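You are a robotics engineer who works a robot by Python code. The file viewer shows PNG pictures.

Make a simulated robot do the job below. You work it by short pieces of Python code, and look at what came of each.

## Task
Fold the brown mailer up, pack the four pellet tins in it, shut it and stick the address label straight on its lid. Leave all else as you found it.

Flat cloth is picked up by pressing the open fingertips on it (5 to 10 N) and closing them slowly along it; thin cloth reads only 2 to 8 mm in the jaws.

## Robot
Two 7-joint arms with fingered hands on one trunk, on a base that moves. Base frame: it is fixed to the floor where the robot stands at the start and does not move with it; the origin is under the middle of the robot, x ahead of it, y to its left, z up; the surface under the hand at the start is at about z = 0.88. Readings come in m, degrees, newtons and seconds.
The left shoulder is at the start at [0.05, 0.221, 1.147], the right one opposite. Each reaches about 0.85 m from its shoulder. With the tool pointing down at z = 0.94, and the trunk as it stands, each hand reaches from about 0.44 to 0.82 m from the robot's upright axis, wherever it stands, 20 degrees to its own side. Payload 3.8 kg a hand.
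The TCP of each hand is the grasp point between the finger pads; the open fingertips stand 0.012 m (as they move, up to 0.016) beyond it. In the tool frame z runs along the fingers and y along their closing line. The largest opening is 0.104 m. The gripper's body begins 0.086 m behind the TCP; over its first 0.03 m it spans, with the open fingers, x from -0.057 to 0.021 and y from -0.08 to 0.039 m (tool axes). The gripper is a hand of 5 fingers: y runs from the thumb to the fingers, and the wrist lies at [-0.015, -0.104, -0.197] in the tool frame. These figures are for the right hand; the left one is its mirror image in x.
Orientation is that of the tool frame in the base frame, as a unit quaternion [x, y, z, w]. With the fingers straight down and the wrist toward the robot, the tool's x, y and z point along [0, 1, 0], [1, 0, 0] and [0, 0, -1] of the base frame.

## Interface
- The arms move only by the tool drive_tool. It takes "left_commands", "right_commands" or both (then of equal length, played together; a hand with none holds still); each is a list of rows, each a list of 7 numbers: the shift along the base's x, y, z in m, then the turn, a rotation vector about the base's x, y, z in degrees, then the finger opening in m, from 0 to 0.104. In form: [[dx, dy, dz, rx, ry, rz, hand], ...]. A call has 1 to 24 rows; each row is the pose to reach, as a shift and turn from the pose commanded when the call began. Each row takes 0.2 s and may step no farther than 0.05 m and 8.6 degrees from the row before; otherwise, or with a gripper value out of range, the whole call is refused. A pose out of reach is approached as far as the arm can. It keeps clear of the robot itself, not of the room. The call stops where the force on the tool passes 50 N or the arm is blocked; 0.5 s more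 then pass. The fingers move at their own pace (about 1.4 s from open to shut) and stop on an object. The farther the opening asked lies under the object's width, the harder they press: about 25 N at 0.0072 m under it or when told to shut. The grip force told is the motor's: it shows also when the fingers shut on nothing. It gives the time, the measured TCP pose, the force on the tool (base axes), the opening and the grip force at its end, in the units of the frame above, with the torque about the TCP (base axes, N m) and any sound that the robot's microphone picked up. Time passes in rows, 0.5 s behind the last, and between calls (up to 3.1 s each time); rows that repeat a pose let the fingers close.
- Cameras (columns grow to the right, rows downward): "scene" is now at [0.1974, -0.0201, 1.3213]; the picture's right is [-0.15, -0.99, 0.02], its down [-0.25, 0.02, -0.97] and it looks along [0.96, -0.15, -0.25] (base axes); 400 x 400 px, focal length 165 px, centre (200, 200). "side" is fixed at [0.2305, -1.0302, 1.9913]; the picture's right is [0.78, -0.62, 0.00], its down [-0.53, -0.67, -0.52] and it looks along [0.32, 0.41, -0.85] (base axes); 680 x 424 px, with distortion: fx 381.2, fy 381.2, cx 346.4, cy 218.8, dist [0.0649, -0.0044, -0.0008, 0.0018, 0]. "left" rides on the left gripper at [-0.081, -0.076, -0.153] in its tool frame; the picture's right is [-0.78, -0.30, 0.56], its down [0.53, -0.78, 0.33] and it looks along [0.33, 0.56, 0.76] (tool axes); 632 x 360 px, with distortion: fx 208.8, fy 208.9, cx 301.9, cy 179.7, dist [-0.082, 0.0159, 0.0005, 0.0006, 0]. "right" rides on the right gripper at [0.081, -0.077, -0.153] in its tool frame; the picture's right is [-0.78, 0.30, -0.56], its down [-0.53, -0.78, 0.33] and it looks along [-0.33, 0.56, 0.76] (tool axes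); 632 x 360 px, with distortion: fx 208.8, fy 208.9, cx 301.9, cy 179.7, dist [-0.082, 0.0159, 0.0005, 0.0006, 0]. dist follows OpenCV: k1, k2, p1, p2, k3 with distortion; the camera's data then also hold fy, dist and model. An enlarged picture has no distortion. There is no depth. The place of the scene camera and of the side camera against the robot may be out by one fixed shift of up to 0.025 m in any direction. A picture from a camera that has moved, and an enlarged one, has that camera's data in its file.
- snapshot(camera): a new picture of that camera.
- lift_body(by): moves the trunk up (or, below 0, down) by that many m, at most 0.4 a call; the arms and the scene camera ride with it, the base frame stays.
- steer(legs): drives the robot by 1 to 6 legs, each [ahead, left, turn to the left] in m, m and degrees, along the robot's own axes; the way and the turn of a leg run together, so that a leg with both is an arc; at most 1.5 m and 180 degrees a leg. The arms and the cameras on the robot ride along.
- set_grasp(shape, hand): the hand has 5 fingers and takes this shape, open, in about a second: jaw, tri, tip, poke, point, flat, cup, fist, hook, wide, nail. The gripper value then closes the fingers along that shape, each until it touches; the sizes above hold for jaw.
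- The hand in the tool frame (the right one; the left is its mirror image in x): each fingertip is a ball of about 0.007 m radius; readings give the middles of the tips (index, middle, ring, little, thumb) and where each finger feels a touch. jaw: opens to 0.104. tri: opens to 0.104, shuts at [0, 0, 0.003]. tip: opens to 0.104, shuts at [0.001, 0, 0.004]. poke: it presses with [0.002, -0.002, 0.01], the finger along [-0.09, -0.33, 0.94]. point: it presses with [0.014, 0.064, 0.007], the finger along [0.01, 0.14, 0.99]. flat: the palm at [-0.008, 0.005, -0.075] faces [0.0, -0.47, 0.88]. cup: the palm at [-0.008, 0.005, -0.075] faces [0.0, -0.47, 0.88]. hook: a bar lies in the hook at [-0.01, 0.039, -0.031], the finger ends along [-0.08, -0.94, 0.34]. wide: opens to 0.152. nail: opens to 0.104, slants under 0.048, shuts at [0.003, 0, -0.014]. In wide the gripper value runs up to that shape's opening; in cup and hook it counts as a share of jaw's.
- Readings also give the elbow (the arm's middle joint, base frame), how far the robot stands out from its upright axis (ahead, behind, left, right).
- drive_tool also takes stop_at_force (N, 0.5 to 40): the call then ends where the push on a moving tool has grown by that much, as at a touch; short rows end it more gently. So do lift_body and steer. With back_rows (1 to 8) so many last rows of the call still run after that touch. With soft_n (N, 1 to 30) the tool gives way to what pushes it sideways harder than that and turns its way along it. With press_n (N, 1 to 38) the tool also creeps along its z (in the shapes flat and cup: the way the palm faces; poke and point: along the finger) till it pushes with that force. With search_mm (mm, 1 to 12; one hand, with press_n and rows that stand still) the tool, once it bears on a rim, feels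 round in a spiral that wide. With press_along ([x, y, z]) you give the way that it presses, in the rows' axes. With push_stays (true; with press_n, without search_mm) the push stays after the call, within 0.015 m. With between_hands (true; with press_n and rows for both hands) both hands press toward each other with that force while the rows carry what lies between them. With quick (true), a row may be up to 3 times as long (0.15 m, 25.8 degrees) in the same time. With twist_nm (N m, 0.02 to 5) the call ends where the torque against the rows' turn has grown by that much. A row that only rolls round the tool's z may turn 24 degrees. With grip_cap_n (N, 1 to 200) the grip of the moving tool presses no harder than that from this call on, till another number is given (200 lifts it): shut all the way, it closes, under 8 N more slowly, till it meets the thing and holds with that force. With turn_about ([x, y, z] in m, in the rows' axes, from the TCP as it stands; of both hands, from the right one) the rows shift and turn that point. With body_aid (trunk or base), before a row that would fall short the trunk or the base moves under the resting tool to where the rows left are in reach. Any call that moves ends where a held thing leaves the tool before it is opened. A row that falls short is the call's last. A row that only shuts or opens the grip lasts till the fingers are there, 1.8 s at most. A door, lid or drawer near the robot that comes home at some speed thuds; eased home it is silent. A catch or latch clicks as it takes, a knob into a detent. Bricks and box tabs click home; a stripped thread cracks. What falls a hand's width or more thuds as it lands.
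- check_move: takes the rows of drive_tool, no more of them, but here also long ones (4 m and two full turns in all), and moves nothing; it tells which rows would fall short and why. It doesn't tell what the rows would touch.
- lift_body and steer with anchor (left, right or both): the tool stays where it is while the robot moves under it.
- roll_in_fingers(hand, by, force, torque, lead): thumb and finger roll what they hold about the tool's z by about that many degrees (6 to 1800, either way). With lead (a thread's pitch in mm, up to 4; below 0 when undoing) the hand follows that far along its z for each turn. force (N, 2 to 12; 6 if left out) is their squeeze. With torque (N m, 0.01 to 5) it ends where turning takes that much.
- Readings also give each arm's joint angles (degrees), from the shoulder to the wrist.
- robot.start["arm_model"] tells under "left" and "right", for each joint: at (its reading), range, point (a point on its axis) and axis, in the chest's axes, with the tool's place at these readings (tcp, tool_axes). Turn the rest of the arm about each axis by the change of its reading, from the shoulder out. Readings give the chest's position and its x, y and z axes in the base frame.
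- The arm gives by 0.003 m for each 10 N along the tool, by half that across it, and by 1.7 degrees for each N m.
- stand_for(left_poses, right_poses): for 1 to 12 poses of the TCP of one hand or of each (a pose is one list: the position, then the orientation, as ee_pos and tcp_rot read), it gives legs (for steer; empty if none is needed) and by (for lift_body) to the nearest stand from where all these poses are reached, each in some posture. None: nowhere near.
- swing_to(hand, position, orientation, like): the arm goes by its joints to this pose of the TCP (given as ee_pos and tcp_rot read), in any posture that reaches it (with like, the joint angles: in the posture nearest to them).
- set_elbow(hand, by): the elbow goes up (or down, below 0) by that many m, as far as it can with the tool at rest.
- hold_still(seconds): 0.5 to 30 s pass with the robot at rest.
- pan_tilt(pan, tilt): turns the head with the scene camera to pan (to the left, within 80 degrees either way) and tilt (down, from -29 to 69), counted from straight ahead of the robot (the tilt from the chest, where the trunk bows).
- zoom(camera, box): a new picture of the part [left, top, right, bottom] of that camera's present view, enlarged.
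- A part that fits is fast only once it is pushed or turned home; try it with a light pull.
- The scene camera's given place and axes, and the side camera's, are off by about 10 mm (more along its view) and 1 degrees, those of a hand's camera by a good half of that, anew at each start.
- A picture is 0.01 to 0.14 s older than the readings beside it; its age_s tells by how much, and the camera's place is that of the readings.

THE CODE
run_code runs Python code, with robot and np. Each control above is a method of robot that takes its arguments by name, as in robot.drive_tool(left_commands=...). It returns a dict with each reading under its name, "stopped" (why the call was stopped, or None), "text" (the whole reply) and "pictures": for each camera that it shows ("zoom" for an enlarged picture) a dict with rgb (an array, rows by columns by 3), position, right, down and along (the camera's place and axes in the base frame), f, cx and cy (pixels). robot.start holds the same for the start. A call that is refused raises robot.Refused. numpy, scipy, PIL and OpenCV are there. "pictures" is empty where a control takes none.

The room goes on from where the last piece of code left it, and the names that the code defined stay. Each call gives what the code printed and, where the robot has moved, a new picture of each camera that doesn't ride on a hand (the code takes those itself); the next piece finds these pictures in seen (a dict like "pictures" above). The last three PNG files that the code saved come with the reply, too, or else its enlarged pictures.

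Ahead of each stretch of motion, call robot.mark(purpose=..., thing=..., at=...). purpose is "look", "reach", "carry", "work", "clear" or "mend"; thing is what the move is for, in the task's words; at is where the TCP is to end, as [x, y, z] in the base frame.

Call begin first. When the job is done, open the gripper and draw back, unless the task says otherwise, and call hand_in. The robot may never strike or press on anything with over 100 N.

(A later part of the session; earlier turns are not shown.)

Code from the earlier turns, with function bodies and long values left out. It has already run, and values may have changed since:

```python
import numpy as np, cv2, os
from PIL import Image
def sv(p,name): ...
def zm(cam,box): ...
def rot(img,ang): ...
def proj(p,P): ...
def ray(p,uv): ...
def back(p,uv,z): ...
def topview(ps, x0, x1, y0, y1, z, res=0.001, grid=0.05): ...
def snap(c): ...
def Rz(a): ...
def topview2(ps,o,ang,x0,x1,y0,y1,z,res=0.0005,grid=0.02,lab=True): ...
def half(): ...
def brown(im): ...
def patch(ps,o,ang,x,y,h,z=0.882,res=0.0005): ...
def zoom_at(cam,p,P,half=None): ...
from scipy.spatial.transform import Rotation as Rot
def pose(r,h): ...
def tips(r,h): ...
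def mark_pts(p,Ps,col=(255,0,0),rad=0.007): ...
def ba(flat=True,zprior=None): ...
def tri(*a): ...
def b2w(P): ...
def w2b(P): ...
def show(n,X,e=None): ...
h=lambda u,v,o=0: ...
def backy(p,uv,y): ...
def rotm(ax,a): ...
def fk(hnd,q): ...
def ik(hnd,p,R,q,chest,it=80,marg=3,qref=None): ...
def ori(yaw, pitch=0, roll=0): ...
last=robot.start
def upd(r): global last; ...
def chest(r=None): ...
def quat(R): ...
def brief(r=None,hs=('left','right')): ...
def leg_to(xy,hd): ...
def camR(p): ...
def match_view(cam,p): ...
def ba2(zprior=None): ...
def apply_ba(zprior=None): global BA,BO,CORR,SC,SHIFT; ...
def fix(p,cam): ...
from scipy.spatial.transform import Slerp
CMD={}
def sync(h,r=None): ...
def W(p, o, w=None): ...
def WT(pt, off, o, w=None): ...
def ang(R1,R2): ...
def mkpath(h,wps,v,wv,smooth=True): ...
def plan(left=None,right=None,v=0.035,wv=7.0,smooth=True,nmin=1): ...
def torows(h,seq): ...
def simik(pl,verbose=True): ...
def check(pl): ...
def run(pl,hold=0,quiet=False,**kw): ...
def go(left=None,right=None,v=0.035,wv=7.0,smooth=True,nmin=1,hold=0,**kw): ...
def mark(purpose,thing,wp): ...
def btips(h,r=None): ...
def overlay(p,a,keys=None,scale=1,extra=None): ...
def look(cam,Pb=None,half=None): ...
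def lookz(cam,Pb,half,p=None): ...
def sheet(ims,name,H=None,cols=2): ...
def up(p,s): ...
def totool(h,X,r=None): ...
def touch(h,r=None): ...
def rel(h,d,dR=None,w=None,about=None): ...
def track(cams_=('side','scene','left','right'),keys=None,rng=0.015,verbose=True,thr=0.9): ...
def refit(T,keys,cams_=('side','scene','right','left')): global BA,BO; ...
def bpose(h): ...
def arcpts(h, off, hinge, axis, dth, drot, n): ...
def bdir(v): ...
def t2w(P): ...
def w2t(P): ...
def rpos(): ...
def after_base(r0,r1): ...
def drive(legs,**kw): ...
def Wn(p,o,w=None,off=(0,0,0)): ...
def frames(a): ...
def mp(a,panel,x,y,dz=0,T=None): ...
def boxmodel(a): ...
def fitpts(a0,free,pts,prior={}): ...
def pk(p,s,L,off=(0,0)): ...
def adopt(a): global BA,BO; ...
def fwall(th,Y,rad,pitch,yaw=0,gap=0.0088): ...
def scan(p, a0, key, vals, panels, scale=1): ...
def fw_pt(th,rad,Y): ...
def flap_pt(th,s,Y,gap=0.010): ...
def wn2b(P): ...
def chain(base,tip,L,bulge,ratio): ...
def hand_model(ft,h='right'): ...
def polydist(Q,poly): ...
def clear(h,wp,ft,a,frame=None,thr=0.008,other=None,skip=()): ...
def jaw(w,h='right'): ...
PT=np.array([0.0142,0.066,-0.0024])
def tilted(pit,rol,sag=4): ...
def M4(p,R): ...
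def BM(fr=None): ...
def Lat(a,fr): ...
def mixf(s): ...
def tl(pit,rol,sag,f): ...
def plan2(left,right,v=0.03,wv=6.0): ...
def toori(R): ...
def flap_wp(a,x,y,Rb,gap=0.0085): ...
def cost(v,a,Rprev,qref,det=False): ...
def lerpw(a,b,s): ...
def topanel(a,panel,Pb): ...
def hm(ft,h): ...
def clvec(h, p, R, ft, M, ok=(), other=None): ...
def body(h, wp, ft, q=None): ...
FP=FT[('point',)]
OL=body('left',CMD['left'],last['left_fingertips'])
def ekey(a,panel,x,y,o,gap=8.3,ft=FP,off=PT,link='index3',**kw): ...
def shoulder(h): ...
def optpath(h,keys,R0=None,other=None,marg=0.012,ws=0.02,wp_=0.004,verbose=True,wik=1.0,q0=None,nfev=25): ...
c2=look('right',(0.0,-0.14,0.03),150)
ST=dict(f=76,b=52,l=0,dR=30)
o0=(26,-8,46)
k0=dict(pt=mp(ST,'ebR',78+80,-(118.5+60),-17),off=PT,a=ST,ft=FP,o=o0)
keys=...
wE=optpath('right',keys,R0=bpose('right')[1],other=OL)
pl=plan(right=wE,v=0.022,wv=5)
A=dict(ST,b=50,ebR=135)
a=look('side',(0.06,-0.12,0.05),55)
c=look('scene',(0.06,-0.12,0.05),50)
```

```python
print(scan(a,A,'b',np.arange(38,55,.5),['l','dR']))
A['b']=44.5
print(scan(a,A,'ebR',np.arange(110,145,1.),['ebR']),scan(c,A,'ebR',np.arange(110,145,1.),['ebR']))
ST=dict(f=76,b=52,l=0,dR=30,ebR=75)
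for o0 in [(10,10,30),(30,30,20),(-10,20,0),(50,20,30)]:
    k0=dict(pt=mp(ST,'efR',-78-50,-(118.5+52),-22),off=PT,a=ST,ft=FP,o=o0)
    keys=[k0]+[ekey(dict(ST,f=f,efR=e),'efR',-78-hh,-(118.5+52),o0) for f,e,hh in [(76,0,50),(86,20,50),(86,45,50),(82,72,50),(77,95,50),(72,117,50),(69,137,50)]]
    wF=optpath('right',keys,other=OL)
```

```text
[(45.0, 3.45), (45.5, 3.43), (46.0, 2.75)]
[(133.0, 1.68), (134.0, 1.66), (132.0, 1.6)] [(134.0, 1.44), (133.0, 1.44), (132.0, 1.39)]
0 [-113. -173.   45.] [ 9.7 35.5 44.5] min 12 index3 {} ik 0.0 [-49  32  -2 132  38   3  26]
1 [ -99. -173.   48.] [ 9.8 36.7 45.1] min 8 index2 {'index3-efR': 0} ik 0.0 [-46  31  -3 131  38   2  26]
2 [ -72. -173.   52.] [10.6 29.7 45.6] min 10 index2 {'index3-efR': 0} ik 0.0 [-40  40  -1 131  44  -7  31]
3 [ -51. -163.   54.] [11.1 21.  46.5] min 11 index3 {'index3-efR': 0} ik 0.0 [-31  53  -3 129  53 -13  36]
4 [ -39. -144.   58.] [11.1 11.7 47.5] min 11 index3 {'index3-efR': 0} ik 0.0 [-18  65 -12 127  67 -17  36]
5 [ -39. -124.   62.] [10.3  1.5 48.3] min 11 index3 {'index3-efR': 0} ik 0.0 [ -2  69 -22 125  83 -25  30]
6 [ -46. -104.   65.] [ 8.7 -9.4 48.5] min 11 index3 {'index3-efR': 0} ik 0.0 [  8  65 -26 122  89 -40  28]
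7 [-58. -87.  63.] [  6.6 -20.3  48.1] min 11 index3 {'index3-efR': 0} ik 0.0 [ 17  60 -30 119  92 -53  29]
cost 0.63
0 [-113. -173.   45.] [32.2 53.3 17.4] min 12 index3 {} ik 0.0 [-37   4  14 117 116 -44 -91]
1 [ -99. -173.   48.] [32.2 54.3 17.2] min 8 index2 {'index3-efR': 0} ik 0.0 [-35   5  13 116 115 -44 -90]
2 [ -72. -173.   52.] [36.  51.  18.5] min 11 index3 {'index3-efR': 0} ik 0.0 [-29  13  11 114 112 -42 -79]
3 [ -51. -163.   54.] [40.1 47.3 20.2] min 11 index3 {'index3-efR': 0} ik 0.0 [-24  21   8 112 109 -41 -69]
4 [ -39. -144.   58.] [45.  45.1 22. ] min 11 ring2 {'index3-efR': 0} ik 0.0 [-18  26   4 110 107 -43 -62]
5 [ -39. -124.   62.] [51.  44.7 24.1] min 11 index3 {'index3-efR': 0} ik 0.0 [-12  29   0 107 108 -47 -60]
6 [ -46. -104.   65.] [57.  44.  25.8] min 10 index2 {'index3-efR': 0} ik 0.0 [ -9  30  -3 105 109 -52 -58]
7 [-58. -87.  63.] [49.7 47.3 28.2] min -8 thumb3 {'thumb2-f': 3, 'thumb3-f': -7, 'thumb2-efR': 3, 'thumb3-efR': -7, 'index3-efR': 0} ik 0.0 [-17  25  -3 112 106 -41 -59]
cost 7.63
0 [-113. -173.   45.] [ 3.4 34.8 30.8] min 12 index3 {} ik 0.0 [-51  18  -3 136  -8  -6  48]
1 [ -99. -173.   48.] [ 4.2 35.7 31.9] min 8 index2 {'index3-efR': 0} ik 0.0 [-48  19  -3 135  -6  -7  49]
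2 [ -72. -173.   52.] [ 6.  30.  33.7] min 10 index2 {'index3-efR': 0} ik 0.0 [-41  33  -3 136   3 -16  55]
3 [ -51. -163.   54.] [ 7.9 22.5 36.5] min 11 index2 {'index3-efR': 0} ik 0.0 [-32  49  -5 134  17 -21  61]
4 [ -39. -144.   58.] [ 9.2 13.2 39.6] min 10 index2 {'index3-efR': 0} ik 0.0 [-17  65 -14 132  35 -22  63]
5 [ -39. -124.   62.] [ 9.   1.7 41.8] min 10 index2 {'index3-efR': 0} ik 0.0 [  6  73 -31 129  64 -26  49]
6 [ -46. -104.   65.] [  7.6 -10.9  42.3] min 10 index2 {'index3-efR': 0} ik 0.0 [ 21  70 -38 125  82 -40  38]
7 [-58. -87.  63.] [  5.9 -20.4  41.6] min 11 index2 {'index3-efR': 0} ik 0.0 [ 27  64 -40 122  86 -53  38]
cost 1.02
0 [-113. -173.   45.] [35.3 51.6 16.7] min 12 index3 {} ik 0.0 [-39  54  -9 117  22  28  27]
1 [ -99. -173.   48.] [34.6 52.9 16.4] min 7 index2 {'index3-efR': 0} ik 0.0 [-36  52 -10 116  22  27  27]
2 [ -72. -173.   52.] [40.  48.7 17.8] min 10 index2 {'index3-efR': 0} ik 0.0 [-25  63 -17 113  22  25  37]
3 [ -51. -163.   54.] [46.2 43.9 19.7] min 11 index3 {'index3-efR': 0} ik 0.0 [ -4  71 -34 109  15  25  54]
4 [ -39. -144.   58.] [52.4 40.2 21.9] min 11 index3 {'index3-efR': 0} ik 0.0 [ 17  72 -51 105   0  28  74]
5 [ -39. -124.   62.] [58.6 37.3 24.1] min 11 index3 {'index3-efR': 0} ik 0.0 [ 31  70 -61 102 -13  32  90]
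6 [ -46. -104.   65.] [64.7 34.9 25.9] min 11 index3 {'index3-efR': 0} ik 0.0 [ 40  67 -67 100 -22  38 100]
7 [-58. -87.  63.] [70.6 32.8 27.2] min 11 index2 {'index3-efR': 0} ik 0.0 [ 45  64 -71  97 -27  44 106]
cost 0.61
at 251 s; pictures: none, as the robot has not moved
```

```python
def qtrace(pl,h):
    ch=chest();q=np.array(last[h+'_joint angles']);qs=[];es=[];el=[]
    for p,R,w in pl[h]:
        q,e,pts=ik(h,p,R,q,ch,marg=1);qs.append(q);es.append(e);el.append(w2b(pts[3]))
    qs=np.array(qs);print(h,len(qs),'rows worst',round(max(es),4),'qmin',np.round(qs.min(0)).astype(int),'qmax',np.round(qs.max(0)).astype(int),'end',np.round(qs[-1]).astype(int),'maxstep',np.round(np.abs(np.diff(np.vstack([last[h+'_joint angles'],qs]),axis=0)).max()))
    return qs
Rn=bpose('right')[1]
for o0,o1 in [((45,25,35),(45,5,35)),((55,35,25),(60,20,25)),((30,20,45),(20,-10,48)),((70,35,20),(75,25,20))]:
    sl=Slerp([0,1],Rot.from_matrix([ori(*o0),ori(*o1)]))
    ks=[dict(pt=(0.052,-0.135,0.072),off=PT,a=dict(ST,ebR=90),ft=FP,o=Rn,ok=[('index3','ebR')]),dict(pt=(-0.015,-0.185,0.09),off=PT,a=ST,ft=FP,o=o0),dict(pt=(-0.098,-0.186,0.088),off=PT,a=ST,ft=FP,o=o0),
        dict(pt=mp(ST,'efR',-78-56,-(118.5+52),-17),off=PT,a=ST,ft=FP,o=o0,wp=0.015)]
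    ks+=[ekey(dict(ST,f=f,efR=e),'efR',-78-hh,-(118.5+52),sl(e/137).as_matrix(),wp=0.015) for f,e,hh in [(77,2,54),(86,20,53),(86,45,52),(82,72,52),(77,95,52),(72,117,52),(69,137,52)]]
    wF=optpath('right',ks,R0=Rn,other=OL);qtrace(plan(right=wF,v=0.025,wv=6),'right')
    globals()['wF_%d'%o0[0]]=wF
```

```text
0 [  52. -135.   72.] [25.6  5.2 49.4] min 18 index2 {} ik 0.0 [ 21  46 -22  95 100 -56  -2]
1 [ -15. -185.   90.] [30.8 16.  44.6] min 43 thumb2 {} ik 0.0 [ -7  58  -3 111 110 -45 -13]
2 [ -98. -186.   88.] [33.7 25.  39.6] min 13 index3 {} ik 0.0 [-42  54  18 127 115 -34 -30]
3 [-109. -173.   52.] [35.  33.2 34.5] min 8 index3 {} ik 0.0 [-41  41  11 124 114 -31 -48]
4 [ -98. -173.   53.] [33.5 39.1 31.3] min 4 index2 {'index3-efR': 0} ik 0.0 [-39  33   9 123 114 -29 -56]
5 [ -73. -173.   55.] [38.  34.1 32.3] min 7 index2 {'index3-efR': 0} ik 0.0 [-30  44   6 118 113 -33 -47]
6 [ -51. -163.   56.] [42.1 27.5 34.2] min 9 index2 {'index3-efR': 0} ik 0.0 [-16  53  -3 113 114 -39 -38]
7 [ -39. -144.   60.] [44.6 21.  35.8] min 10 index2 {'index3-efR': 0} ik 0.0 [ -1  57 -13 109 111 -45 -30]
8 [ -39. -124.   64.] [45.9 15.1 36.8] min 11 index2 {'index3-efR': 0} ik 0.0 [  9  57 -21 108 107 -51 -22]
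9 [ -47. -104.   67.] [46.6  9.8 37.3] min 11 index3 {'index3-efR': 0} ik 0.0 [ 16  56 -26 108 104 -56 -16]
10 [-59. -87.  65.] [47.7  5.1 38. ] min 11 index3 {'index3-efR': 0} ik 0.0 [ 21  55 -30 108 101 -61 -12]
cost 1.68
right 20 rows worst 0.0001 qmin [-40  31 -27  88  97 -64 -52] qmax [ 29  57  18 127 111 -33   2] end [ 18  51 -25 108  98 -64 -12] maxstep 13.0
0 [  52. -135.   72.] [29.4  8.5 47.9] min 18 index2 {} ik 0.0 [ 21  46 -22  94 100 -56  -6]
1 [ -15. -185.   90.] [37.  21.2 40.8] min 41 thumb2 {} ik 0.0 [ -6  56  -3 109 112 -46 -22]
2 [ -98. -186.   88.] [41.1 31.  33.4] min 13 index3 {} ik 0.0 [-37  50  16 123 117 -39 -42]
3 [-109. -173.   52.] [43.  39.3 25.9] min 7 index3 {} ik 0.0 [-36  36  11 119 117 -39 -63]
4 [ -98. -173.   53.] [41.2 44.8 21.1] min 5 index2 {'index3-efR': 0} ik 0.0 [-34  29  10 117 118 -39 -73]
5 [ -73. -173.   55.] [47.  41.1 21.6] min 8 index2 {'index3-efR': 0} ik 0.0 [-25  38   6 112 117 -43 -66]
6 [ -51. -163.   56.] [52.5 36.4 23.2] min 10 index2 {'index3-efR': 0} ik 0.0 [-13  45  -1 106 117 -47 -59]
7 [ -39. -144.   60.] [56.5 31.9 24.7] min 11 index2 {'index3-efR': 0} ik 0.0 [ -2  48  -9 103 114 -51 -52]
8 [ -39. -124.   64.] [59.3 28.2 25.8] min 11 index3 {'index3-efR': 0} ik 0.0 [  6  50 -15 103 111 -54 -46]
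9 [ -47. -104.   67.] [61.7 25.1 26.7] min 11 index3 {'index3-efR': 0} ik 0.0 [ 11  50 -20 103 108 -57 -42]
10 [-59. -87.  65.] [64.3 22.9 27.5] min 10 index2 {'index3-efR': 0} ik 0.0 [ 14  49 -23 103 107 -59 -40]
cost 1.56
right 19 rows worst 0.0001 qmin [-35  27 -27  88  98 -62 -69] qmax [ 29  55  17 123 114 -42   1] end [ 12  46 -19 103 104 -62 -39] maxstep 12.0
0 [  52. -135.   72.] [21.3  2.4 51.6] min 18 index2 {} ik 0.0 [ 20  47 -22  96  99 -55   2]
1 [ -15. -185.   90.] [23.2 11.5 49.7] min 45 thumb2 {} ik 0.0 [ -9  60  -3 113 110 -42  -5]
2 [ -98. -186.   88.] [24.4 19.7 47.7] min 13 index3 {} ik 0.0 [-46  55  19 129 113 -30 -18]
3 [-109. -173.   52.] [24.8 27.7 45.8] min 7 index3 {} ik 0.0 [-44  43  10 128 111 -25 -33]
4 [ -98. -173.   53.] [23.6 33.7 44.9] min 5 index2 {'index3-efR': 0} ik 0.0 [-43  35   7 127 111 -21 -39]
5 [ -73. -173.   55.] [25.2 26.9 45.9] min 8 index2 {'index3-efR': 0} ik 0.0 [-35  49   5 123 110 -23 -26]
6 [ -51. -163.   56.] [25.9 18.2 47.3] min 10 index2 {'index3-efR': 0} ik 0.0 [-22  59  -3 119 111 -28 -16]
7 [ -39. -144.   60.] [25.1  9.5 48.2] min 11 index3 {'index3-efR': 0} ik 0.0 [ -6  64 -15 115 109 -35  -6]
8 [ -39. -124.   64.] [23.6  1.9 48.5] min 11 index3 {'index3-efR': 0} ik 0.0 [  6  64 -23 115 105 -41   2]
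9 [ -47. -104.   67.] [22.  -4.5 48.5] min 11 index3 {'index3-efR': 0} ik 0.0 [ 13  62 -27 115 102 -47   9]
10 [-59. -87.  65.] [ 20.5 -10.4  48.7] min 11 index3 {'index3-efR': 0} ik 0.0 [ 17  60 -31 115 100 -52  13]
cost 1.33
right 19 rows worst 0.0002 qmin [-43  33 -27  89  96 -60 -34] qmax [ 28  59  19 130 110 -25  14] end [ 13  56 -25 115  96 -56  14] maxstep 13.0
0 [  52. -135.   72.] [33.1 10.4 46.9] min 18 index2 {} ik 0.0 [ 22  45 -22  92 101 -58 -10]
1 [ -15. -185.   90.] [43.  23.7 37.9] min 43 thumb2 {} ik 0.0 [ -2  54  -4 105 113 -51 -29]
2 [ -98. -186.   88.] [48.4 33.3 28.3] min 13 index3 {} ik 0.0 [-31  49  14 119 119 -46 -50]
3 [-109. -173.   52.] [50.8 41.2 18.6] min 7 index3 {} ik 0.0 [-30  37  10 114 119 -47 -72]
4 [ -98. -173.   53.] [48.1 46.4 12.3] min 4 index2 {'index3-efR': 0} ik 0.0 [-29  30  10 113 119 -46 -82]
5 [ -73. -173.   55.] [55.9 43.2 13.2] min 7 index2 {'index3-efR': 0} ik 0.0 [-17  38   5 105 120 -52 -76]
6 [ -51. -163.   56.] [63.7 38.9 15.9] min 9 index2 {'index3-efR': 0} ik 0.0 [ -3  43  -4  97 119 -60 -71]
7 [ -39. -144.   60.] [69.  35.  18.1] min 10 index2 {'index3-efR': 0} ik 0.0 [  9  44 -13  92 116 -65 -65]
8 [ -39. -124.   64.] [72.1 31.8 19.6] min 11 index3 {'index3-efR': 0} ik 0.0 [ 15  44 -18  91 114 -67 -60]
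9 [ -47. -104.   67.] [74.1 29.4 20.5] min 11 index3 {'index3-efR': 0} ik 0.0 [ 18  44 -21  93 111 -68 -57]
10 [-59. -87.  65.] [75.3 28.1 21.2] min 11 index2 {'index3-efR': 0} ik 0.0 [ 18  44 -23  96 110 -68 -54]
cost 2.2
right 19 rows worst 0.0001 qmin [-30  27 -27  87  98 -70 -80] qmax [ 29  53  15 118 116 -49  -1] end [ 17  41 -20  96 107 -70 -53] maxstep 12.0
at 251 s; pictures: none, as the robot has not moved
```

```python
wF=wF_45
mark('work','right front ear of the mailer',wF[-1])
r=run(plan(right=wF,v=0.026,wv=6),hold=1)
print(touch('right'),btips('right')[0])
A=dict(ST,f=69,efR=135)
a=look('side',(0.0,-0.12,0.05),65); c=look('scene',(0.0,-0.12,0.05),60)
print('f',scan(a,A,'f',np.arange(55,80,1.),['f','efL']),'eb',scan(a,A,'ebR',np.arange(55,95,1.),['ebR']),scan(c,A,'ebR',np.arange(55,95,1.),['ebR']))
sheet([overlay(a,A),overlay(c,A)],'s.png',H=500)
```

```text
t 256.5 stopped: None
right box [ -97.4 -138.3   51.9] F(box) [ 0.4 -0.3  0.8] w 0.0001 gf 0.1 point q [16.9, 49.0, -22.7, 108.0, 95.9, -66.4, -10.9]
  > left_still pressing with: 20
  > left_touch: [[-0.0106, 0.0612, 0.0078], -, -, -, [-0.0008, -0.0656, 0.0079]]
  > right_touch: [[0.0182, 0.0658, 0.005], -, -, -, -]
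  > right joints allow a turn about the tool's z of: [180.0, -150.0]
[[-62.9, -80.4, 63.7], None, None, None, None] [-0.0596 -0.0862  0.065 ]
f [(67.0, 4.55), (69.0, 4.42), (68.0, 3.94)] eb [(74.0, 3.06), (73.0, 2.98), (75.0, 2.69)] [(74.0, 1.54), (75.0, 1.49), (73.0, 1.48)]
at 260 s; pictures: scene, side, s.png
```

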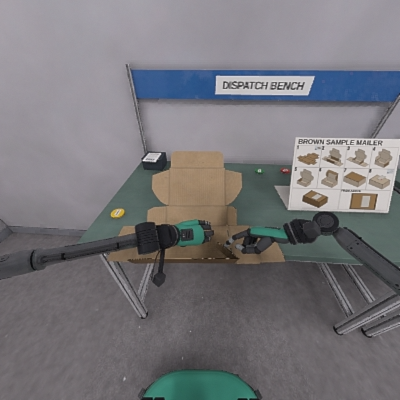

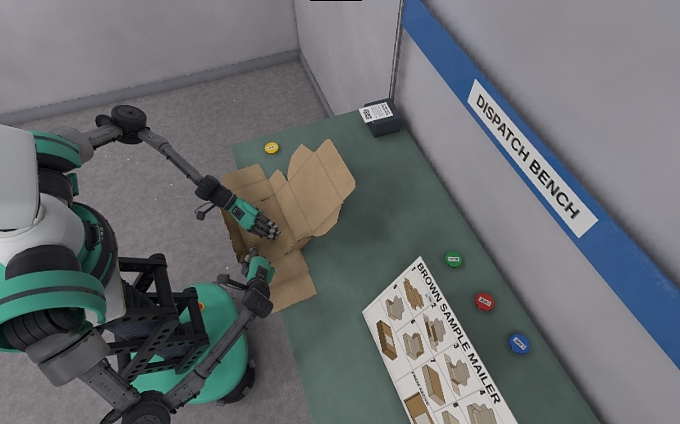

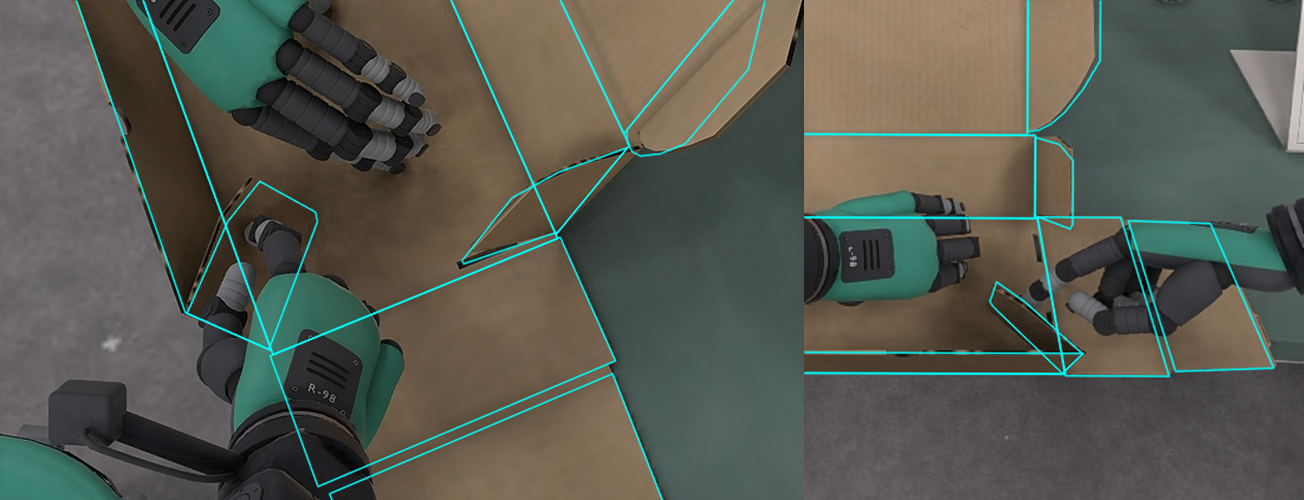

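```python
ST=dict(f=76,b=52,l=0,dR=30,ebR=74,efR=74)
a=look('side',(0.17,-0.12,0.13),55); c=look('scene',(0.17,-0.12,0.13),50)
A=dict(ST,f=68,efR=135)
print(scan(a,A,'b',np.arange(45,60,.5),['l']),scan(a,A,'dR',np.arange(-10,45,1.),['dR']),scan(c,A,'dR',np.arange(-10,45,1.),['dR']))
sheet([overlay(a,A),overlay(c,A)],'s.png',H=500)
MX=np.array([-1,1,1]);PTL=np.array(PT)*MX;FPL=np.array(FP)*MX
def mir(o): return (-o[0],o[1],-o[2])
SL=dict(ST,dR=15,iL=68,rL=60)
for o0 in [(-26,-8,-30),(-40,10,-10),(-20,-20,-10)]:
    keys=[ekey(dict(SL,b=52,ebL=0),'ebL',78+71.5,(118.5+54),o0,gap=7.5,ft=FPL,off=PTL)]+[ekey(dict(SL,b=b,ebL=e),'ebL',78+hh,(118.5+52),o0,ft=FPL,off=PTL) for b,e,hh in [(68,18,62),(72,45,57),(65,72,54),(58,95,52),(50,137,50)]]
    w_=optpath('left',keys)
for o0 in [(-45,25,-25),(-60,20,0)]:
    keys=[ekey(dict(SL,ebL=74,f=f,efL=e),'efL',-78-hh,(118.5+52),o0,ft=FPL,off=PTL) for f,e,hh in [(77,2,54),(86,20,53),(86,45,52),(82,72,52),(77,95,52),(69,137,52)]]
    w_=optpath('left',keys)
```

```text
[(45.5, 5.88), (45.0, 5.3), (46.0, 4.0)] [(42.0, 1.9), (41.0, 1.86), (38.0, 1.8)] [(41.0, 2.65), (42.0, 2.65), (43.0, 2.64)]
0 [130. 175.  54.] [ 16.4 -44.  -28. ] min 8 index2 {'index3-ebL': -1} ik 0.0 [ 75  40 -72  56 103 -80  26]
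1 [ 95. 173.  62.] [ 17.3 -52.3 -28.2] min 6 index2 {'index3-ebL': 0} ik 0.0 [ 76  41 -71  56 107 -88  26]
2 [ 67. 163.  66.] [ 18.5 -53.3 -29.6] min 8 index2 {'index3-ebL': 0} ik 0.0 [ 73  47 -70  68 109 -85  31]
3 [ 59. 144.  71.] [ 19.1 -49.2 -34.9] min 9 index2 {'index3-ebL': 0} ik 0.0 [ 68  53 -68  80 110 -76  34]
4 [ 62. 124.  74.] [ 18.3 -43.8 -39.2] min 10 index2 {'index3-ebL': 0} ik 0.0 [ 65  56 -67  87 109 -66  36]
5 [79. 87. 67.] [ 17.4 -39.2 -40.7] min 9 index2 {'index3-ebL': 0} ik 0.0 [ 65  53 -69  88 104 -59  40]
cost 0.87
0 [130. 175.  54.] [ -5.6 -32.2 -24.9] min 8 index2 {'index3-ebL': -1} ik 0.0 [ 78  40 -76  56 103 -78   8]
1 [ 95. 173.  62.] [ -4.7 -40.2 -27.2] min 5 index2 {'index3-ebL': 0} ik 0.0 [ 79  40 -76  56 106 -86   8]
2 [ 67. 163.  66.] [ -2.4 -41.3 -30.3] min 6 index2 {'index3-ebL': 0} ik 0.0 [ 76  47 -75  67 109 -84  13]
3 [ 59. 144.  71.] [ -3.9 -33.7 -33.3] min 7 index2 {'index3-ebL': 0} ik 0.0 [ 72  54 -73  81 109 -73  17]
4 [ 62. 124.  74.] [ -9.7 -22.3 -37.9] min 9 index2 {'index3-ebL': 0} ik 0.0 [ 67  58 -71  88 110 -61  13]
5 [79. 87. 67.] [-13.2 -15.5 -37.5] min 10 index2 {'index3-ebL': 0} ik 0.0 [ 66  54 -72  89 105 -53  15]
cost 1.33
0 [130. 175.  54.] [ 16.6 -44.  -27.3] min 8 index2 {'index3-ebL': -1} ik 0.0 [ 76  40 -71  56 102 -81  27]
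1 [ 95. 173.  62.] [ 17.6 -52.4 -28.1] min 6 index2 {'index3-ebL': 0} ik 0.0 [ 75  41 -71  56 107 -88  26]
2 [ 67. 163.  66.] [ 19.1 -53.9 -29.5] min 8 index2 {'index3-ebL': 0} ik 0.0 [ 72  47 -70  68 109 -86  32]
3 [ 59. 144.  71.] [ 20.1 -50.5 -34.7] min 9 index2 {'index3-ebL': 0} ik 0.0 [ 68  53 -68  79 110 -77  35]
4 [ 62. 124.  74.] [ 19.6 -45.2 -38. ] min 10 index2 {'index3-ebL': 0} ik 0.0 [ 65  55 -67  86 108 -68  38]
5 [79. 87. 67.] [ 18.7 -40.5 -39. ] min 9 index2 {'index3-ebL': 0} ik 0.0 [ 65  52 -69  88 103 -61  43]
cost 0.91
0 [-98. 173.  53.] [-10.2  36.7 -39.1] min 8 index2 {'index3-efL': 0} ik 0.0 [-50  33   4 132 -20   2  83]
1 [-73. 173.  55.] [ -9.2  29.6 -39.3] min 10 index2 {'index3-efL': 0} ik 0.0 [-46  48   4 132 -13  -6  90]
2 [-51. 163.  56.] [ -6.3  19.8 -39.5] min 11 index2 {'index3-efL': 0} ik 0.0 [-39  66   1 133  -3 -14  97]
3 [-39. 144.  60.] [ -1.    7.7 -38.2] min 9 index2 {'index3-efL': 0} ik 0.0 [-17  82 -16 135  15 -21  98]
4 [-39. 124.  64.] [ -1.1  -6.1 -36.4] min 9 index2 {'index3-efL': 0} ik 0.0 [ 16  81 -37 131  65 -32  58]
5 [-59.  87.  65.] [ -4.6 -18.1 -36.9] min 10 index2 {'index3-efL': 0} ik 0.0 [ 27  72 -41 126  84 -49  42]
cost 0.91
0 [-98. 173.  53.] [-50.5  21.9  49.9] min 9 index2 {'index3-efL': 0} ik 0.0 [ 19  98 -69 139 -66 -33  78]
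1 [-73. 173.  55.] [-54.2  17.2  48.2] min 10 index2 {'index3-efL': 0} ik 0.0 [ 22  96 -64 137 -50 -26  67]
2 [-51. 163.  56.] [-59.1   9.1  46.2] min 6 index2 {'index3-efL': 0} ik 0.0 [ 21  92 -55 137 -14 -25  34]
3 [-39. 144.  60.] [-69.2   9.9  32. ] min 4 index2 {'index3-efL': 0} ik 0.0 [ 16  84 -37 125  75 -20 -46]
4 [-39. 124.  64.] [-69.7  17.6  13.7] min 5 index2 {'index3-efL': 0} ik 0.0 [ 30  76 -46 113 114 -32 -71]
5 [-59.  87.  65.] [-76.7  21.2   2.3] min 7 index2 {'index3-efL': 0} ik 0.0 [ 32  67 -47 106 120 -46 -72]
cost 1.98
at 263 s; pictures: s.png
```

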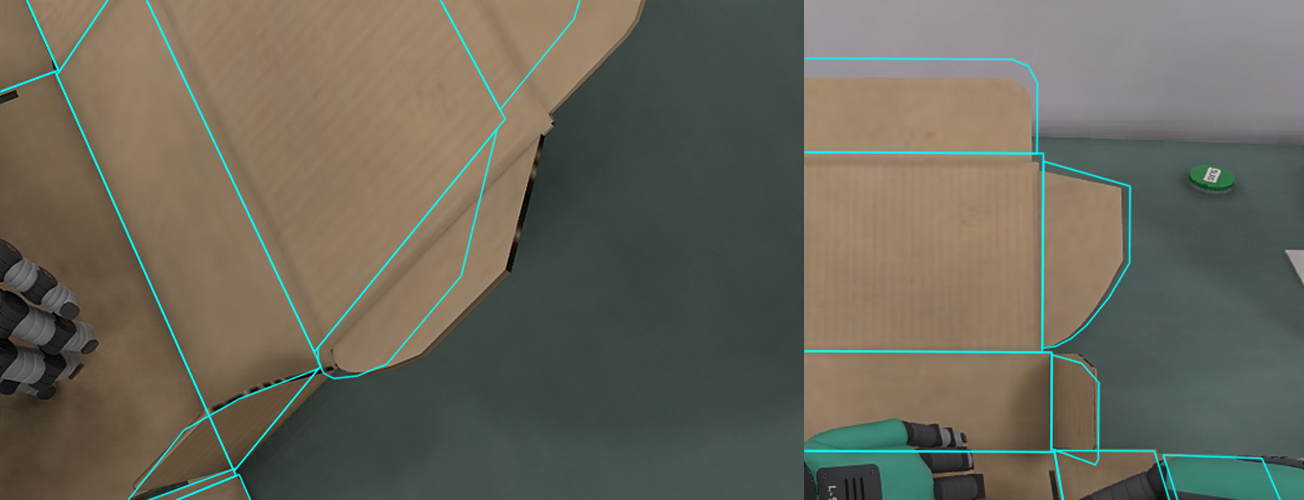

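```python
ST=dict(f=70,b=45.5,l=0,dR=30,ebR=74,efR=74)
OFF=np.array([0,0,0.003])
def earsin(o,base=74): return float(np.interp(o,[0,45,70,90,100],[base,base,84,92,112]))
def pkey(o,r,ori_,x=-61,y=-267,**kw):
    a=dict(ST,oR=o,iR=r,rR=r*0.8,ebR=earsin(o),efR=earsin(o))
    return dict(pt=mp(a,'iR',x,y),off=OFF,a=a,ft=jaw(0.002),o=ori_,ok=[(l,'iR') for l in('thumb3','index3','middle3','ring3')]+[(l,'bench',0.009) for l in('index3','middle3','ring3','thumb3')],wp=0.02,**kw)
seqs=[(0,0,58),(25,8,42),(50,8,24),(75,8,6),(97,8,-10),(75,45,-20),(55,75,-24),(35,92,-24),(15,108,-22)]
for yw,rl in [(75,0),(75,15),(90,10)]:
    keys=[pkey(o,r,(yw,p,rl)) for o,r,p in seqs]
    wP=optpath('right',keys,other=OL,marg=0.008)
```

```text
0 [ -62. -271.    1.] [76.2 49.8 -4.1] min 6 thumb2 {'ring3-iR': 2, 'middle3-iR': -2, 'thumb3-iR': -2, 'index3-iR': -3, 'middle3-bench': 1, 'ring3-bench': 4} ik 0.0 [   7   39   -1   74  127  -85 -103]
1 [ -62. -252.   72.] [75.2 38.8 -6.8] min 7 little3 {'ring3-iR': 0, 'middle3-iR': -2, 'thumb3-iR': -1, 'index3-iR': -1} ik 0.0 [  0  49   2  98 122 -71 -88]
2 [ -62. -210.  120.] [ 75.6  24.4 -11.2] min 6 little3 {'ring3-iR': -2, 'middle3-iR': -2, 'thumb3-iR': 0, 'index3-iR': 0} ik 0.0 [  6  60  -4 116 109 -59 -67]
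3 [ -62. -152.  146.] [ 77.7   9.2 -15. ] min 5 little3 {'ring3-iR': -4, 'middle3-iR': -3, 'thumb3-iR': 0, 'index3-iR': 0} ik 0.0 [ 32  60 -27 125  86 -63 -39]
4 [-62. -95. 146.] [ 82.4  -6.  -17.6] min 5 little3 {'ring3-iR': -5, 'middle3-iR': -3, 'thumb3-iR': 0, 'index3-iR': 1} ik 0.0 [ 52  45 -46 124  67 -80 -24]
5 [ -62. -109.  137.] [ 86.5 -17.3 -18.3] min 5 little3 {'ring3-iR': -6, 'middle3-iR': -3, 'thumb3-iR': 0, 'index3-iR': 1} ik 0.0 [ 57  42 -51 123  63 -89 -24]
6 [ -62. -124.  119.] [ 88.7 -22.5 -18.2] min 5 little3 {'ring3-iR': -7, 'middle3-iR': -3, 'thumb3-iR': -1, 'index3-iR': 1} ik 0.0 [ 57  43 -54 122  61 -90 -26]
7 [ -62. -147.  102.] [ 87.1 -18.  -18.2] min 5 index2 {'ring3-iR': -7, 'middle3-iR': -3, 'thumb3-iR': -1, 'index3-iR': 1} ik 0.0 [ 51  50 -51 124  63 -82 -29]
8 [ -62. -163.   80.] [ 78.1   1.5 -19.4] min 2 middle2 {'middle2-efR': 3, 'middle3-efR': 3, 'index2-efR': 4, 'index3-efR': 4, 'ring3-iR': -5, 'middle3-iR': -5, 'index2-iR': 3, 'middle2-iR': 3, 'thumb3-iR': -2, 'index3-iR': 0} ik 0.0 [ 34  65 -41 126  73 -55 -36]
cost 4.32
0 [ -62. -271.    1.] [80.8 47.9  2.6] min 6 thumb2 {'ring3-iR': -1, 'middle3-iR': -4, 'thumb3-iR': -2, 'index3-iR': -3, 'middle3-bench': -1, 'ring3-bench': 1} ik 0.0 [ 13  40  -6  69 125 -89 -97]
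1 [ -62. -252.   72.] [85.2 35.4 -0.4] min 5 little3 {'ring3-iR': 0, 'middle3-iR': -2, 'thumb3-iR': -1, 'index3-iR': -1} ik 0.0 [ 14  48  -7  89 121 -83 -83]
2 [ -62. -210.  120.] [91.8 19.2  3.5] min 4 little3 {'ring3-iR': 1, 'middle3-iR': -1, 'thumb3-iR': 0, 'index3-iR': -1} ik 0.0 [ 32  51 -21  97 110 -87 -64]
3 [ -62. -152.  146.] [94.7  3.3 10.6] min 5 little3 {'ring3-iR': 2, 'middle3-iR': 0, 'thumb3-iR': 0, 'index3-iR': -1} ik 0.0 [ 52  41 -37  97 100 -96 -46]
4 [-62. -95. 146.] [ 92.6 -11.4  16.8] min 6 little3 {'ring3-iR': 3, 'middle3-iR': 1, 'thumb3-iR': 0, 'index3-iR': -1} ik 0.0 [  64   28  -49   89   92 -104  -34]
5 [ -62. -109.  137.] [ 89.6 -22.   19.1] min 5 index2 {'ring3-iR': 4, 'middle3-iR': 1, 'thumb3-iR': 0, 'index3-iR': -1} ik 0.0 [  67   26  -54   86   89 -109  -31]
6 [ -62. -124.  119.] [ 90.2 -26.5  17.4] min 4 index2 {'ring3-iR': 5, 'middle3-iR': 2, 'thumb3-iR': 0, 'index3-iR': -2} ik 0.0 [  67   27  -57   87   85 -109  -33]
7 [ -62. -147.  102.] [ 94.7 -20.2   5.9] min 2 little3 {'little3-iR': 3, 'ring3-iR': 3, 'middle3-iR': 1, 'index2-iR': 4, 'thumb3-iR': 0, 'index3-iR': -1} ik 0.0 [ 60  38 -53 101  82 -99 -40]
8 [ -62. -163.   80.] [ 80.7   3.9 -12.2] min 1 index2 {'middle2-efR': 3, 'middle3-efR': 3, 'ring2-iR': 4, 'ring3-iR': -7, 'middle3-iR': -4, 'index2-iR': 2, 'middle2-iR': 3, 'thumb3-iR': -2, 'index3-iR': 0} ik 0.0 [ 34  61 -38 120  84 -60 -44]
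cost 5.95
0 [ -62. -271.    1.] [90.8 47.   2.6] min 7 thumb2 {'ring3-iR': -1, 'middle3-iR': -4, 'thumb3-iR': -2, 'index3-iR': -3, 'middle3-bench': 0, 'ring3-bench': 1} ik 0.0 [  24   38  -12   59  123 -100 -100]
1 [ -62. -252.   72.] [94.4 36.   2.7] min 6 little3 {'ring3-iR': 1, 'middle3-iR': -1, 'thumb3-iR': -1, 'index3-iR': -1} ik 0.0 [ 25  45 -13  79 120 -95 -84]
2 [ -62. -210.  120.] [96.8 20.9  5.2] min 6 little3 {'ring3-iR': 2, 'middle3-iR': 0, 'thumb3-iR': 0, 'index3-iR': -1} ik 0.0 [ 35  47 -21  92 111 -93 -67]
3 [ -62. -152.  146.] [97.1  4.7  8.4] min 7 little3 {'ring3-iR': 3, 'middle3-iR': 1, 'thumb3-iR': 0, 'index3-iR': -1} ik 0.0 [ 50  41 -35  97  99 -97 -49]
4 [-62. -95. 146.] [ 95.9 -10.8  10.6] min 6 index2 {'ring3-iR': 4, 'middle3-iR': 1, 'thumb3-iR': 0, 'index3-iR': -1} ik 0.0 [  62   30  -48   94   89 -102  -37]
5 [ -62. -109.  137.] [ 95.1 -21.7  11. ] min 5 index2 {'ring3-iR': 5, 'middle3-iR': 1, 'thumb3-iR': 0, 'index3-iR': -2} ik 0.0 [  65   28  -53   93   84 -107  -35]
6 [ -62. -124.  119.] [ 96.2 -26.6   8.3] min 4 index2 {'ring3-iR': 4, 'middle3-iR': 1, 'index2-iR': 5, 'thumb3-iR': 0, 'index3-iR': -2} ik 0.0 [  65   30  -56   96   80 -107  -37]
7 [ -62. -147.  102.] [ 96.8 -20.6  -2.7] min 3 little3 {'little3-iR': 4, 'ring3-iR': 1, 'middle3-iR': 0, 'index2-iR': 4, 'thumb3-iR': 0, 'index3-iR': -1} ik 0.0 [ 57  41 -51 109  77 -95 -41]
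8 [ -62. -163.   80.] [ 82.7   4.2 -14.9] min 1 index2 {'middle2-efR': 3, 'middle3-efR': 3, 'ring3-iR': -7, 'middle3-iR': -4, 'index2-iR': 2, 'middle2-iR': 3, 'thumb3-iR': -2, 'index3-iR': 0} ik 0.0 [ 32  61 -36 121  84 -59 -48]
cost 3.97
at 263 s; pictures: none, as the robot has not moved
```

```python
Rn=bpose('right')[1]
w1=WT((-0.040,-0.128,0.068),PT,(52,15,32));w2=WT((-0.048,-0.19,0.085),PT,(66,32,18));w3=W((-0.074,-0.312,0.052),(82,50,0))
for w_ in (w1,w2,w3): print(clear('right',w_,FP,dict(ST,efR=90 if w_ is w1 else 74),thr=0.012))
print(clear('right',w3,jaw(0.104),ST,thr=0.015))
pl=plan(right=[w1,w2,w3],v=0.03,wv=7);qtrace(pl,'right')
mark('reach','right side wall of the mailer',w3)
r=run(pl,quiet=True)
r=upd(robot.set_grasp(shape='jaw',hand='right'));CMD['right'][2]=0.104;brief(hs=('right',))
c=look('right');c2=look('right',(-0.06,-0.27,0),110);a=look('side',(-0.02,-0.16,0.03),75)
print('f',scan(a,ST,'f',np.arange(55,82,1.),['f']),'ef',scan(a,ST,'efR',np.arange(55,95,1.),['efR']))
sheet([overlay(c,ST),overlay(c2,ST),overlay(a,ST)],'s.png',H=420)
```

```text
{'index2-efR': 10, 'index3-efR': -1}
{}
{}
{}
right 9 rows worst 0.0 qmin [  3  42 -18  72  99 -96 -94] qmax [ 13  51   2 105 128 -63 -21] end [ 11  42   2  72 128 -96 -94] maxstep 11.0
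t 267.8 stopped: None
right box [ -71.6 -311.8   52.4] F(box) [-0.3 -0.8  0.4] w 0.095 gf 0.1 jaw q [11.0, 41.5, 3.1, 72.6, 127.2, -95.5, -94.2]
  > left_still pressing with: 20
  > left_touch: [[-0.0099, 0.0608, 0.0082], -, -, -, [-0.0012, -0.0649, 0.0075]]
f [(65.0, 4.37), (66.0, 4.25), (67.0, 4.17)] ef [(81.0, 3.59), (80.0, 3.59), (82.0, 3.26)]
at 271 s; pictures: scene, side, s.png
```

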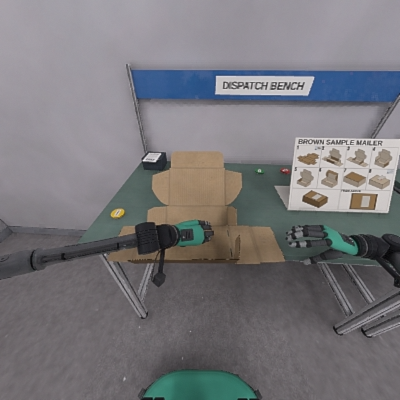

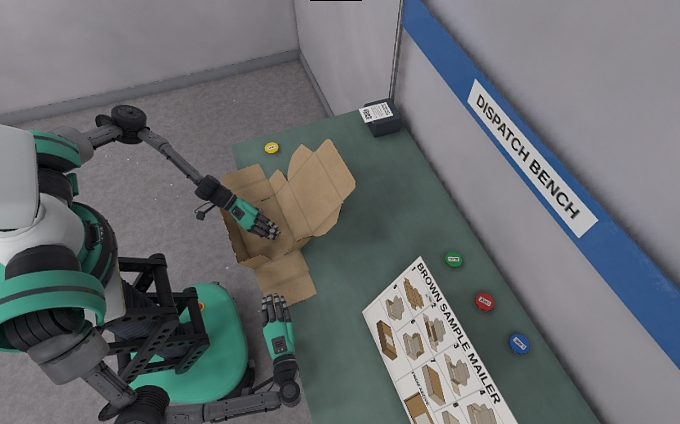

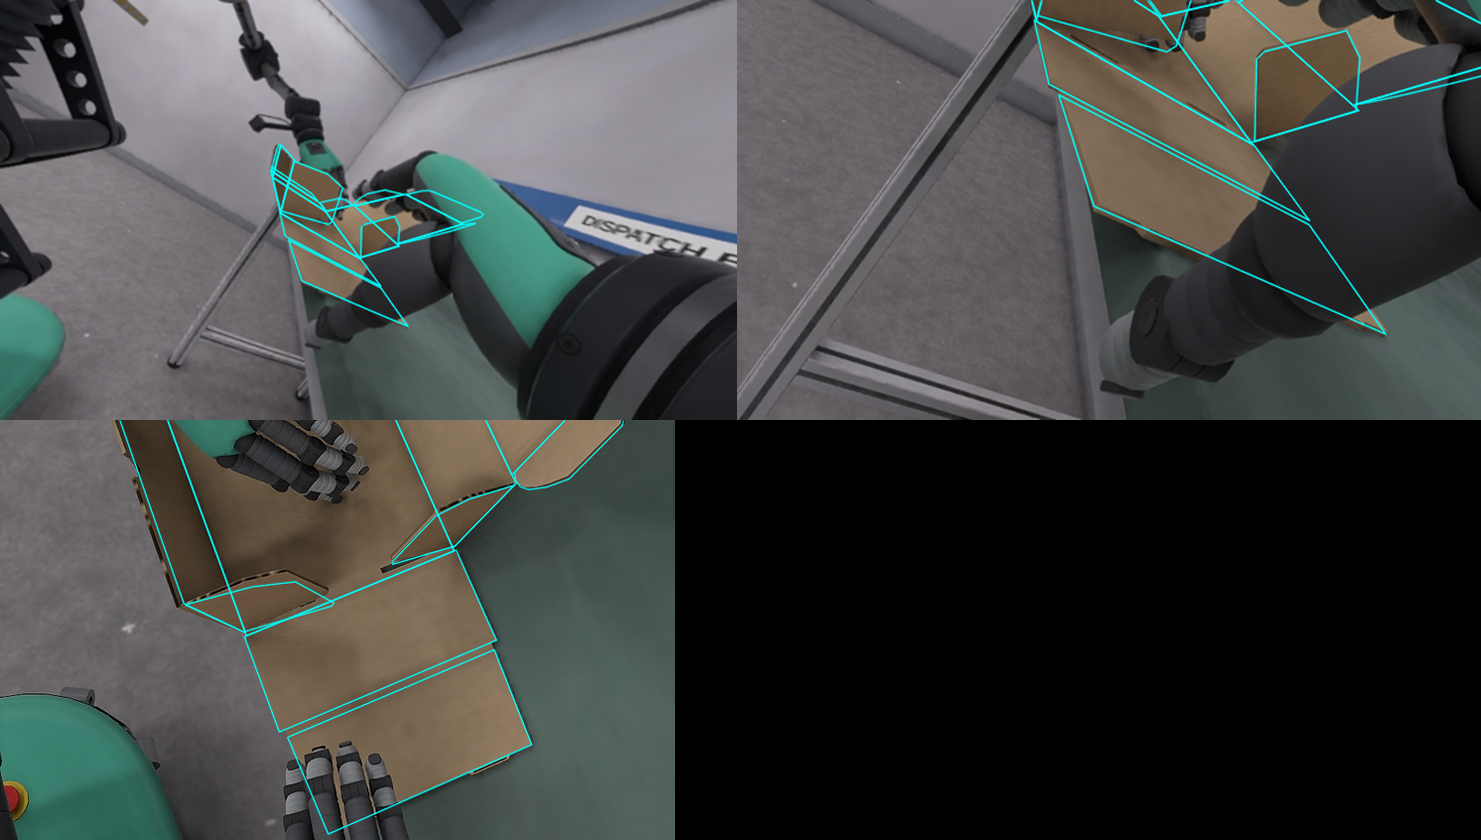

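```python
ST=dict(f=65.5,b=45.5,l=0,dR=30,ebR=74,efR=80)
o_=(82,52,0)
P0=mp(ST,'iR',-61,-263)+[0,0,0.001]
wa=WT(P0+[-0.004,-0.022,0.014],OFF,o_,0.045);wb=WT(P0,OFF,o_,0.03)
pl=plan(right=[wa,wb],v=0.02)
for p,R,w in pl['right']: print(np.round(w2b(p)*1000),round(w,3),clear('right',[p,R,w],jaw(w),ST,thr=0.008))
print(clear('right',wb,jaw(0.012),ST,thr=0.008),clear('right',wb,jaw(0.003),ST,thr=0.008))
qtrace(pl,'right')
```

```text
[ -73. -311.   45.] 0.091 {}
[ -72. -307.   38.] 0.078 {}
[ -70. -302.   30.] 0.065 {}
[ -67. -295.   22.] 0.051 {}
[ -65. -285.   13.] 0.04 {'wrist-bench': 4}
[ -62. -269.    4.] 0.03 {'thumb3-iR': 8, 'wrist-bench': -5}
{'ring3-iR': 5, 'middle3-iR': 2, 'thumb3-iR': 1, 'index3-iR': 2, 'middle3-bench': 5, 'ring3-bench': 7, 'wrist-bench': -5} {'thumb2-iR': 4, 'ring3-iR': 2, 'middle3-iR': -1, 'thumb3-iR': -3, 'index3-iR': -1, 'middle3-bench': 1, 'thumb3-bench': 8, 'ring3-bench': 4, 'wrist-bench': -5}
right 6 rows worst 0.0002 qmin [  11   35   -2   67  124  -96 -100] qmax [ 13  41   3  72 127 -94 -95] end [  13   35   -2   67  124  -94 -100] maxstep 2.0
at 271 s; pictures: none, as the robot has not moved
```

```python
o_=(74,48,-2)
wa=WT(P0+[-0.006,-0.021,0.012],OFF,o_,0.045);wb=WT(P0+[0,0,-0.001],OFF,o_,0.03)
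pl=plan(right=[wa,wb],v=0.02)
for p,R,w in pl['right']: print(np.round(w2b(p)*1000),round(w,3),clear('right',[p,R,w],jaw(w),ST,thr=0.012))
for w in(0.03,0.014,0.003): print(w,np.round(w2b(wb[0]+jaw(w)@wb[1].T)*1000).tolist(),clear('right',wb,jaw(w),ST,thr=0.008))
qtrace(pl,'right')
```

```text
[ -74. -311.   45.] 0.091 {}
[ -73. -307.   37.] 0.078 {}
[ -71. -301.   29.] 0.065 {}
[ -70. -294.   21.] 0.052 {}
[ -67. -285.   12.] 0.04 {}
[ -63. -269.    3.] 0.03 {'ring3-iR': 12, 'middle3-iR': 8, 'thumb3-iR': 8, 'index3-iR': 7, 'middle3-bench': 10, 'thumb3-bench': 10}
0.03 [[-64.0, -250.0, 17.0], [-48.0, -255.0, 17.0], [-33.0, -261.0, 21.0], [-21.0, -275.0, 31.0], [-66.0, -282.0, -16.0]] {'middle3-iR': 8, 'thumb3-iR': 8, 'index3-iR': 7}
0.014 [[-65.0, -255.0, 11.0], [-49.0, -260.0, 11.0], [-34.0, -267.0, 15.0], [-22.0, -279.0, 25.0], [-64.0, -277.0, -10.0]] {'ring3-iR': 6, 'middle3-iR': 2, 'thumb3-iR': 2, 'index3-iR': 1, 'middle3-bench': 4, 'ring3-bench': 8}
0.003 [[-66.0, -259.0, 6.0], [-50.0, -263.0, 7.0], [-35.0, -270.0, 11.0], [-23.0, -282.0, 21.0], [-63.0, -273.0, -6.0]] {'thumb2-iR': 3, 'ring3-iR': 2, 'middle3-iR': -2, 'thumb3-iR': -2, 'index3-iR': -3, 'middle3-bench': 0, 'ring3-bench': 4}
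right 6 rows worst 0.0002 qmin [  3  36   3  74 122 -94 -98] qmax [  9  41   6  79 127 -83 -95] end [  4  36   3  79 122 -83 -98] maxstep 3.0
at 271 s; pictures: none, as the robot has not moved
```

```python
mark('reach','right side wall of the mailer',wb)
wb2=WT(P0+[0,0.002,-0.001],OFF,o_,0.028)
r=run(plan(right=[wa,wb2],v=0.02),quiet=True)
wc=WT(P0+[0,0.002,0.003],OFF,o_,0.0)
r=run({'right':[(CMD['right'][0]+[0,0,0.001],CMD['right'][1],0.014),tuple(wc),tuple(wc),tuple(wc)]},grip_cap_n=18)
print(touch('right'),np.round(btips('right')*1000).tolist())
c2=look('right',(-0.06,-0.25,0),110);a=look('side',(-0.02,-0.22,0.03),60)
sheet([overlay(c2,ST),overlay(a,ST)],'s.png',H=420)
```

```text
t 275.3 stopped: None
right box [ -62.5 -267.2    9.4] F(box) [-1.  -0.1  5.2] w 0.01 gf 18.0 jaw q [3.5, 36.7, 3.1, 80.3, 123.0, -81.7, -97.7]
  > left_mean force: [0.15, -1.59, 19.85]
  > left_still pressing with: 20
  > left_touch: [[-0.0098, 0.0624, 0.0085], -, -, -, [-0.0007, -0.0643, 0.0079]]
  > right_mean force: [-0.49, 0.2, 0.94]
  > right_touch: [[0.0067, 0.0062, 0.0059], [-0.0122, 0.0088, 0.0105], [-0.0312, 0.007, 0.008], -, [0.0007, -0.0118, -0.014]]
  > right joints allow a turn about the tool's z of: [70.0, -100.0]
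[[-66.6, -257.2, 9.9], [-47.0, -257.5, 9.6], [-29.6, -265.8, 10.6], None, [-68.3, -284.6, 9.9]] [[-65.0, -256.0, 14.0], [-49.0, -260.0, 16.0], [-34.0, -269.0, 17.0], [-22.0, -283.0, 24.0], [-64.0, -272.0, 2.0]]
at 278 s; pictures: scene, side, s.png
```

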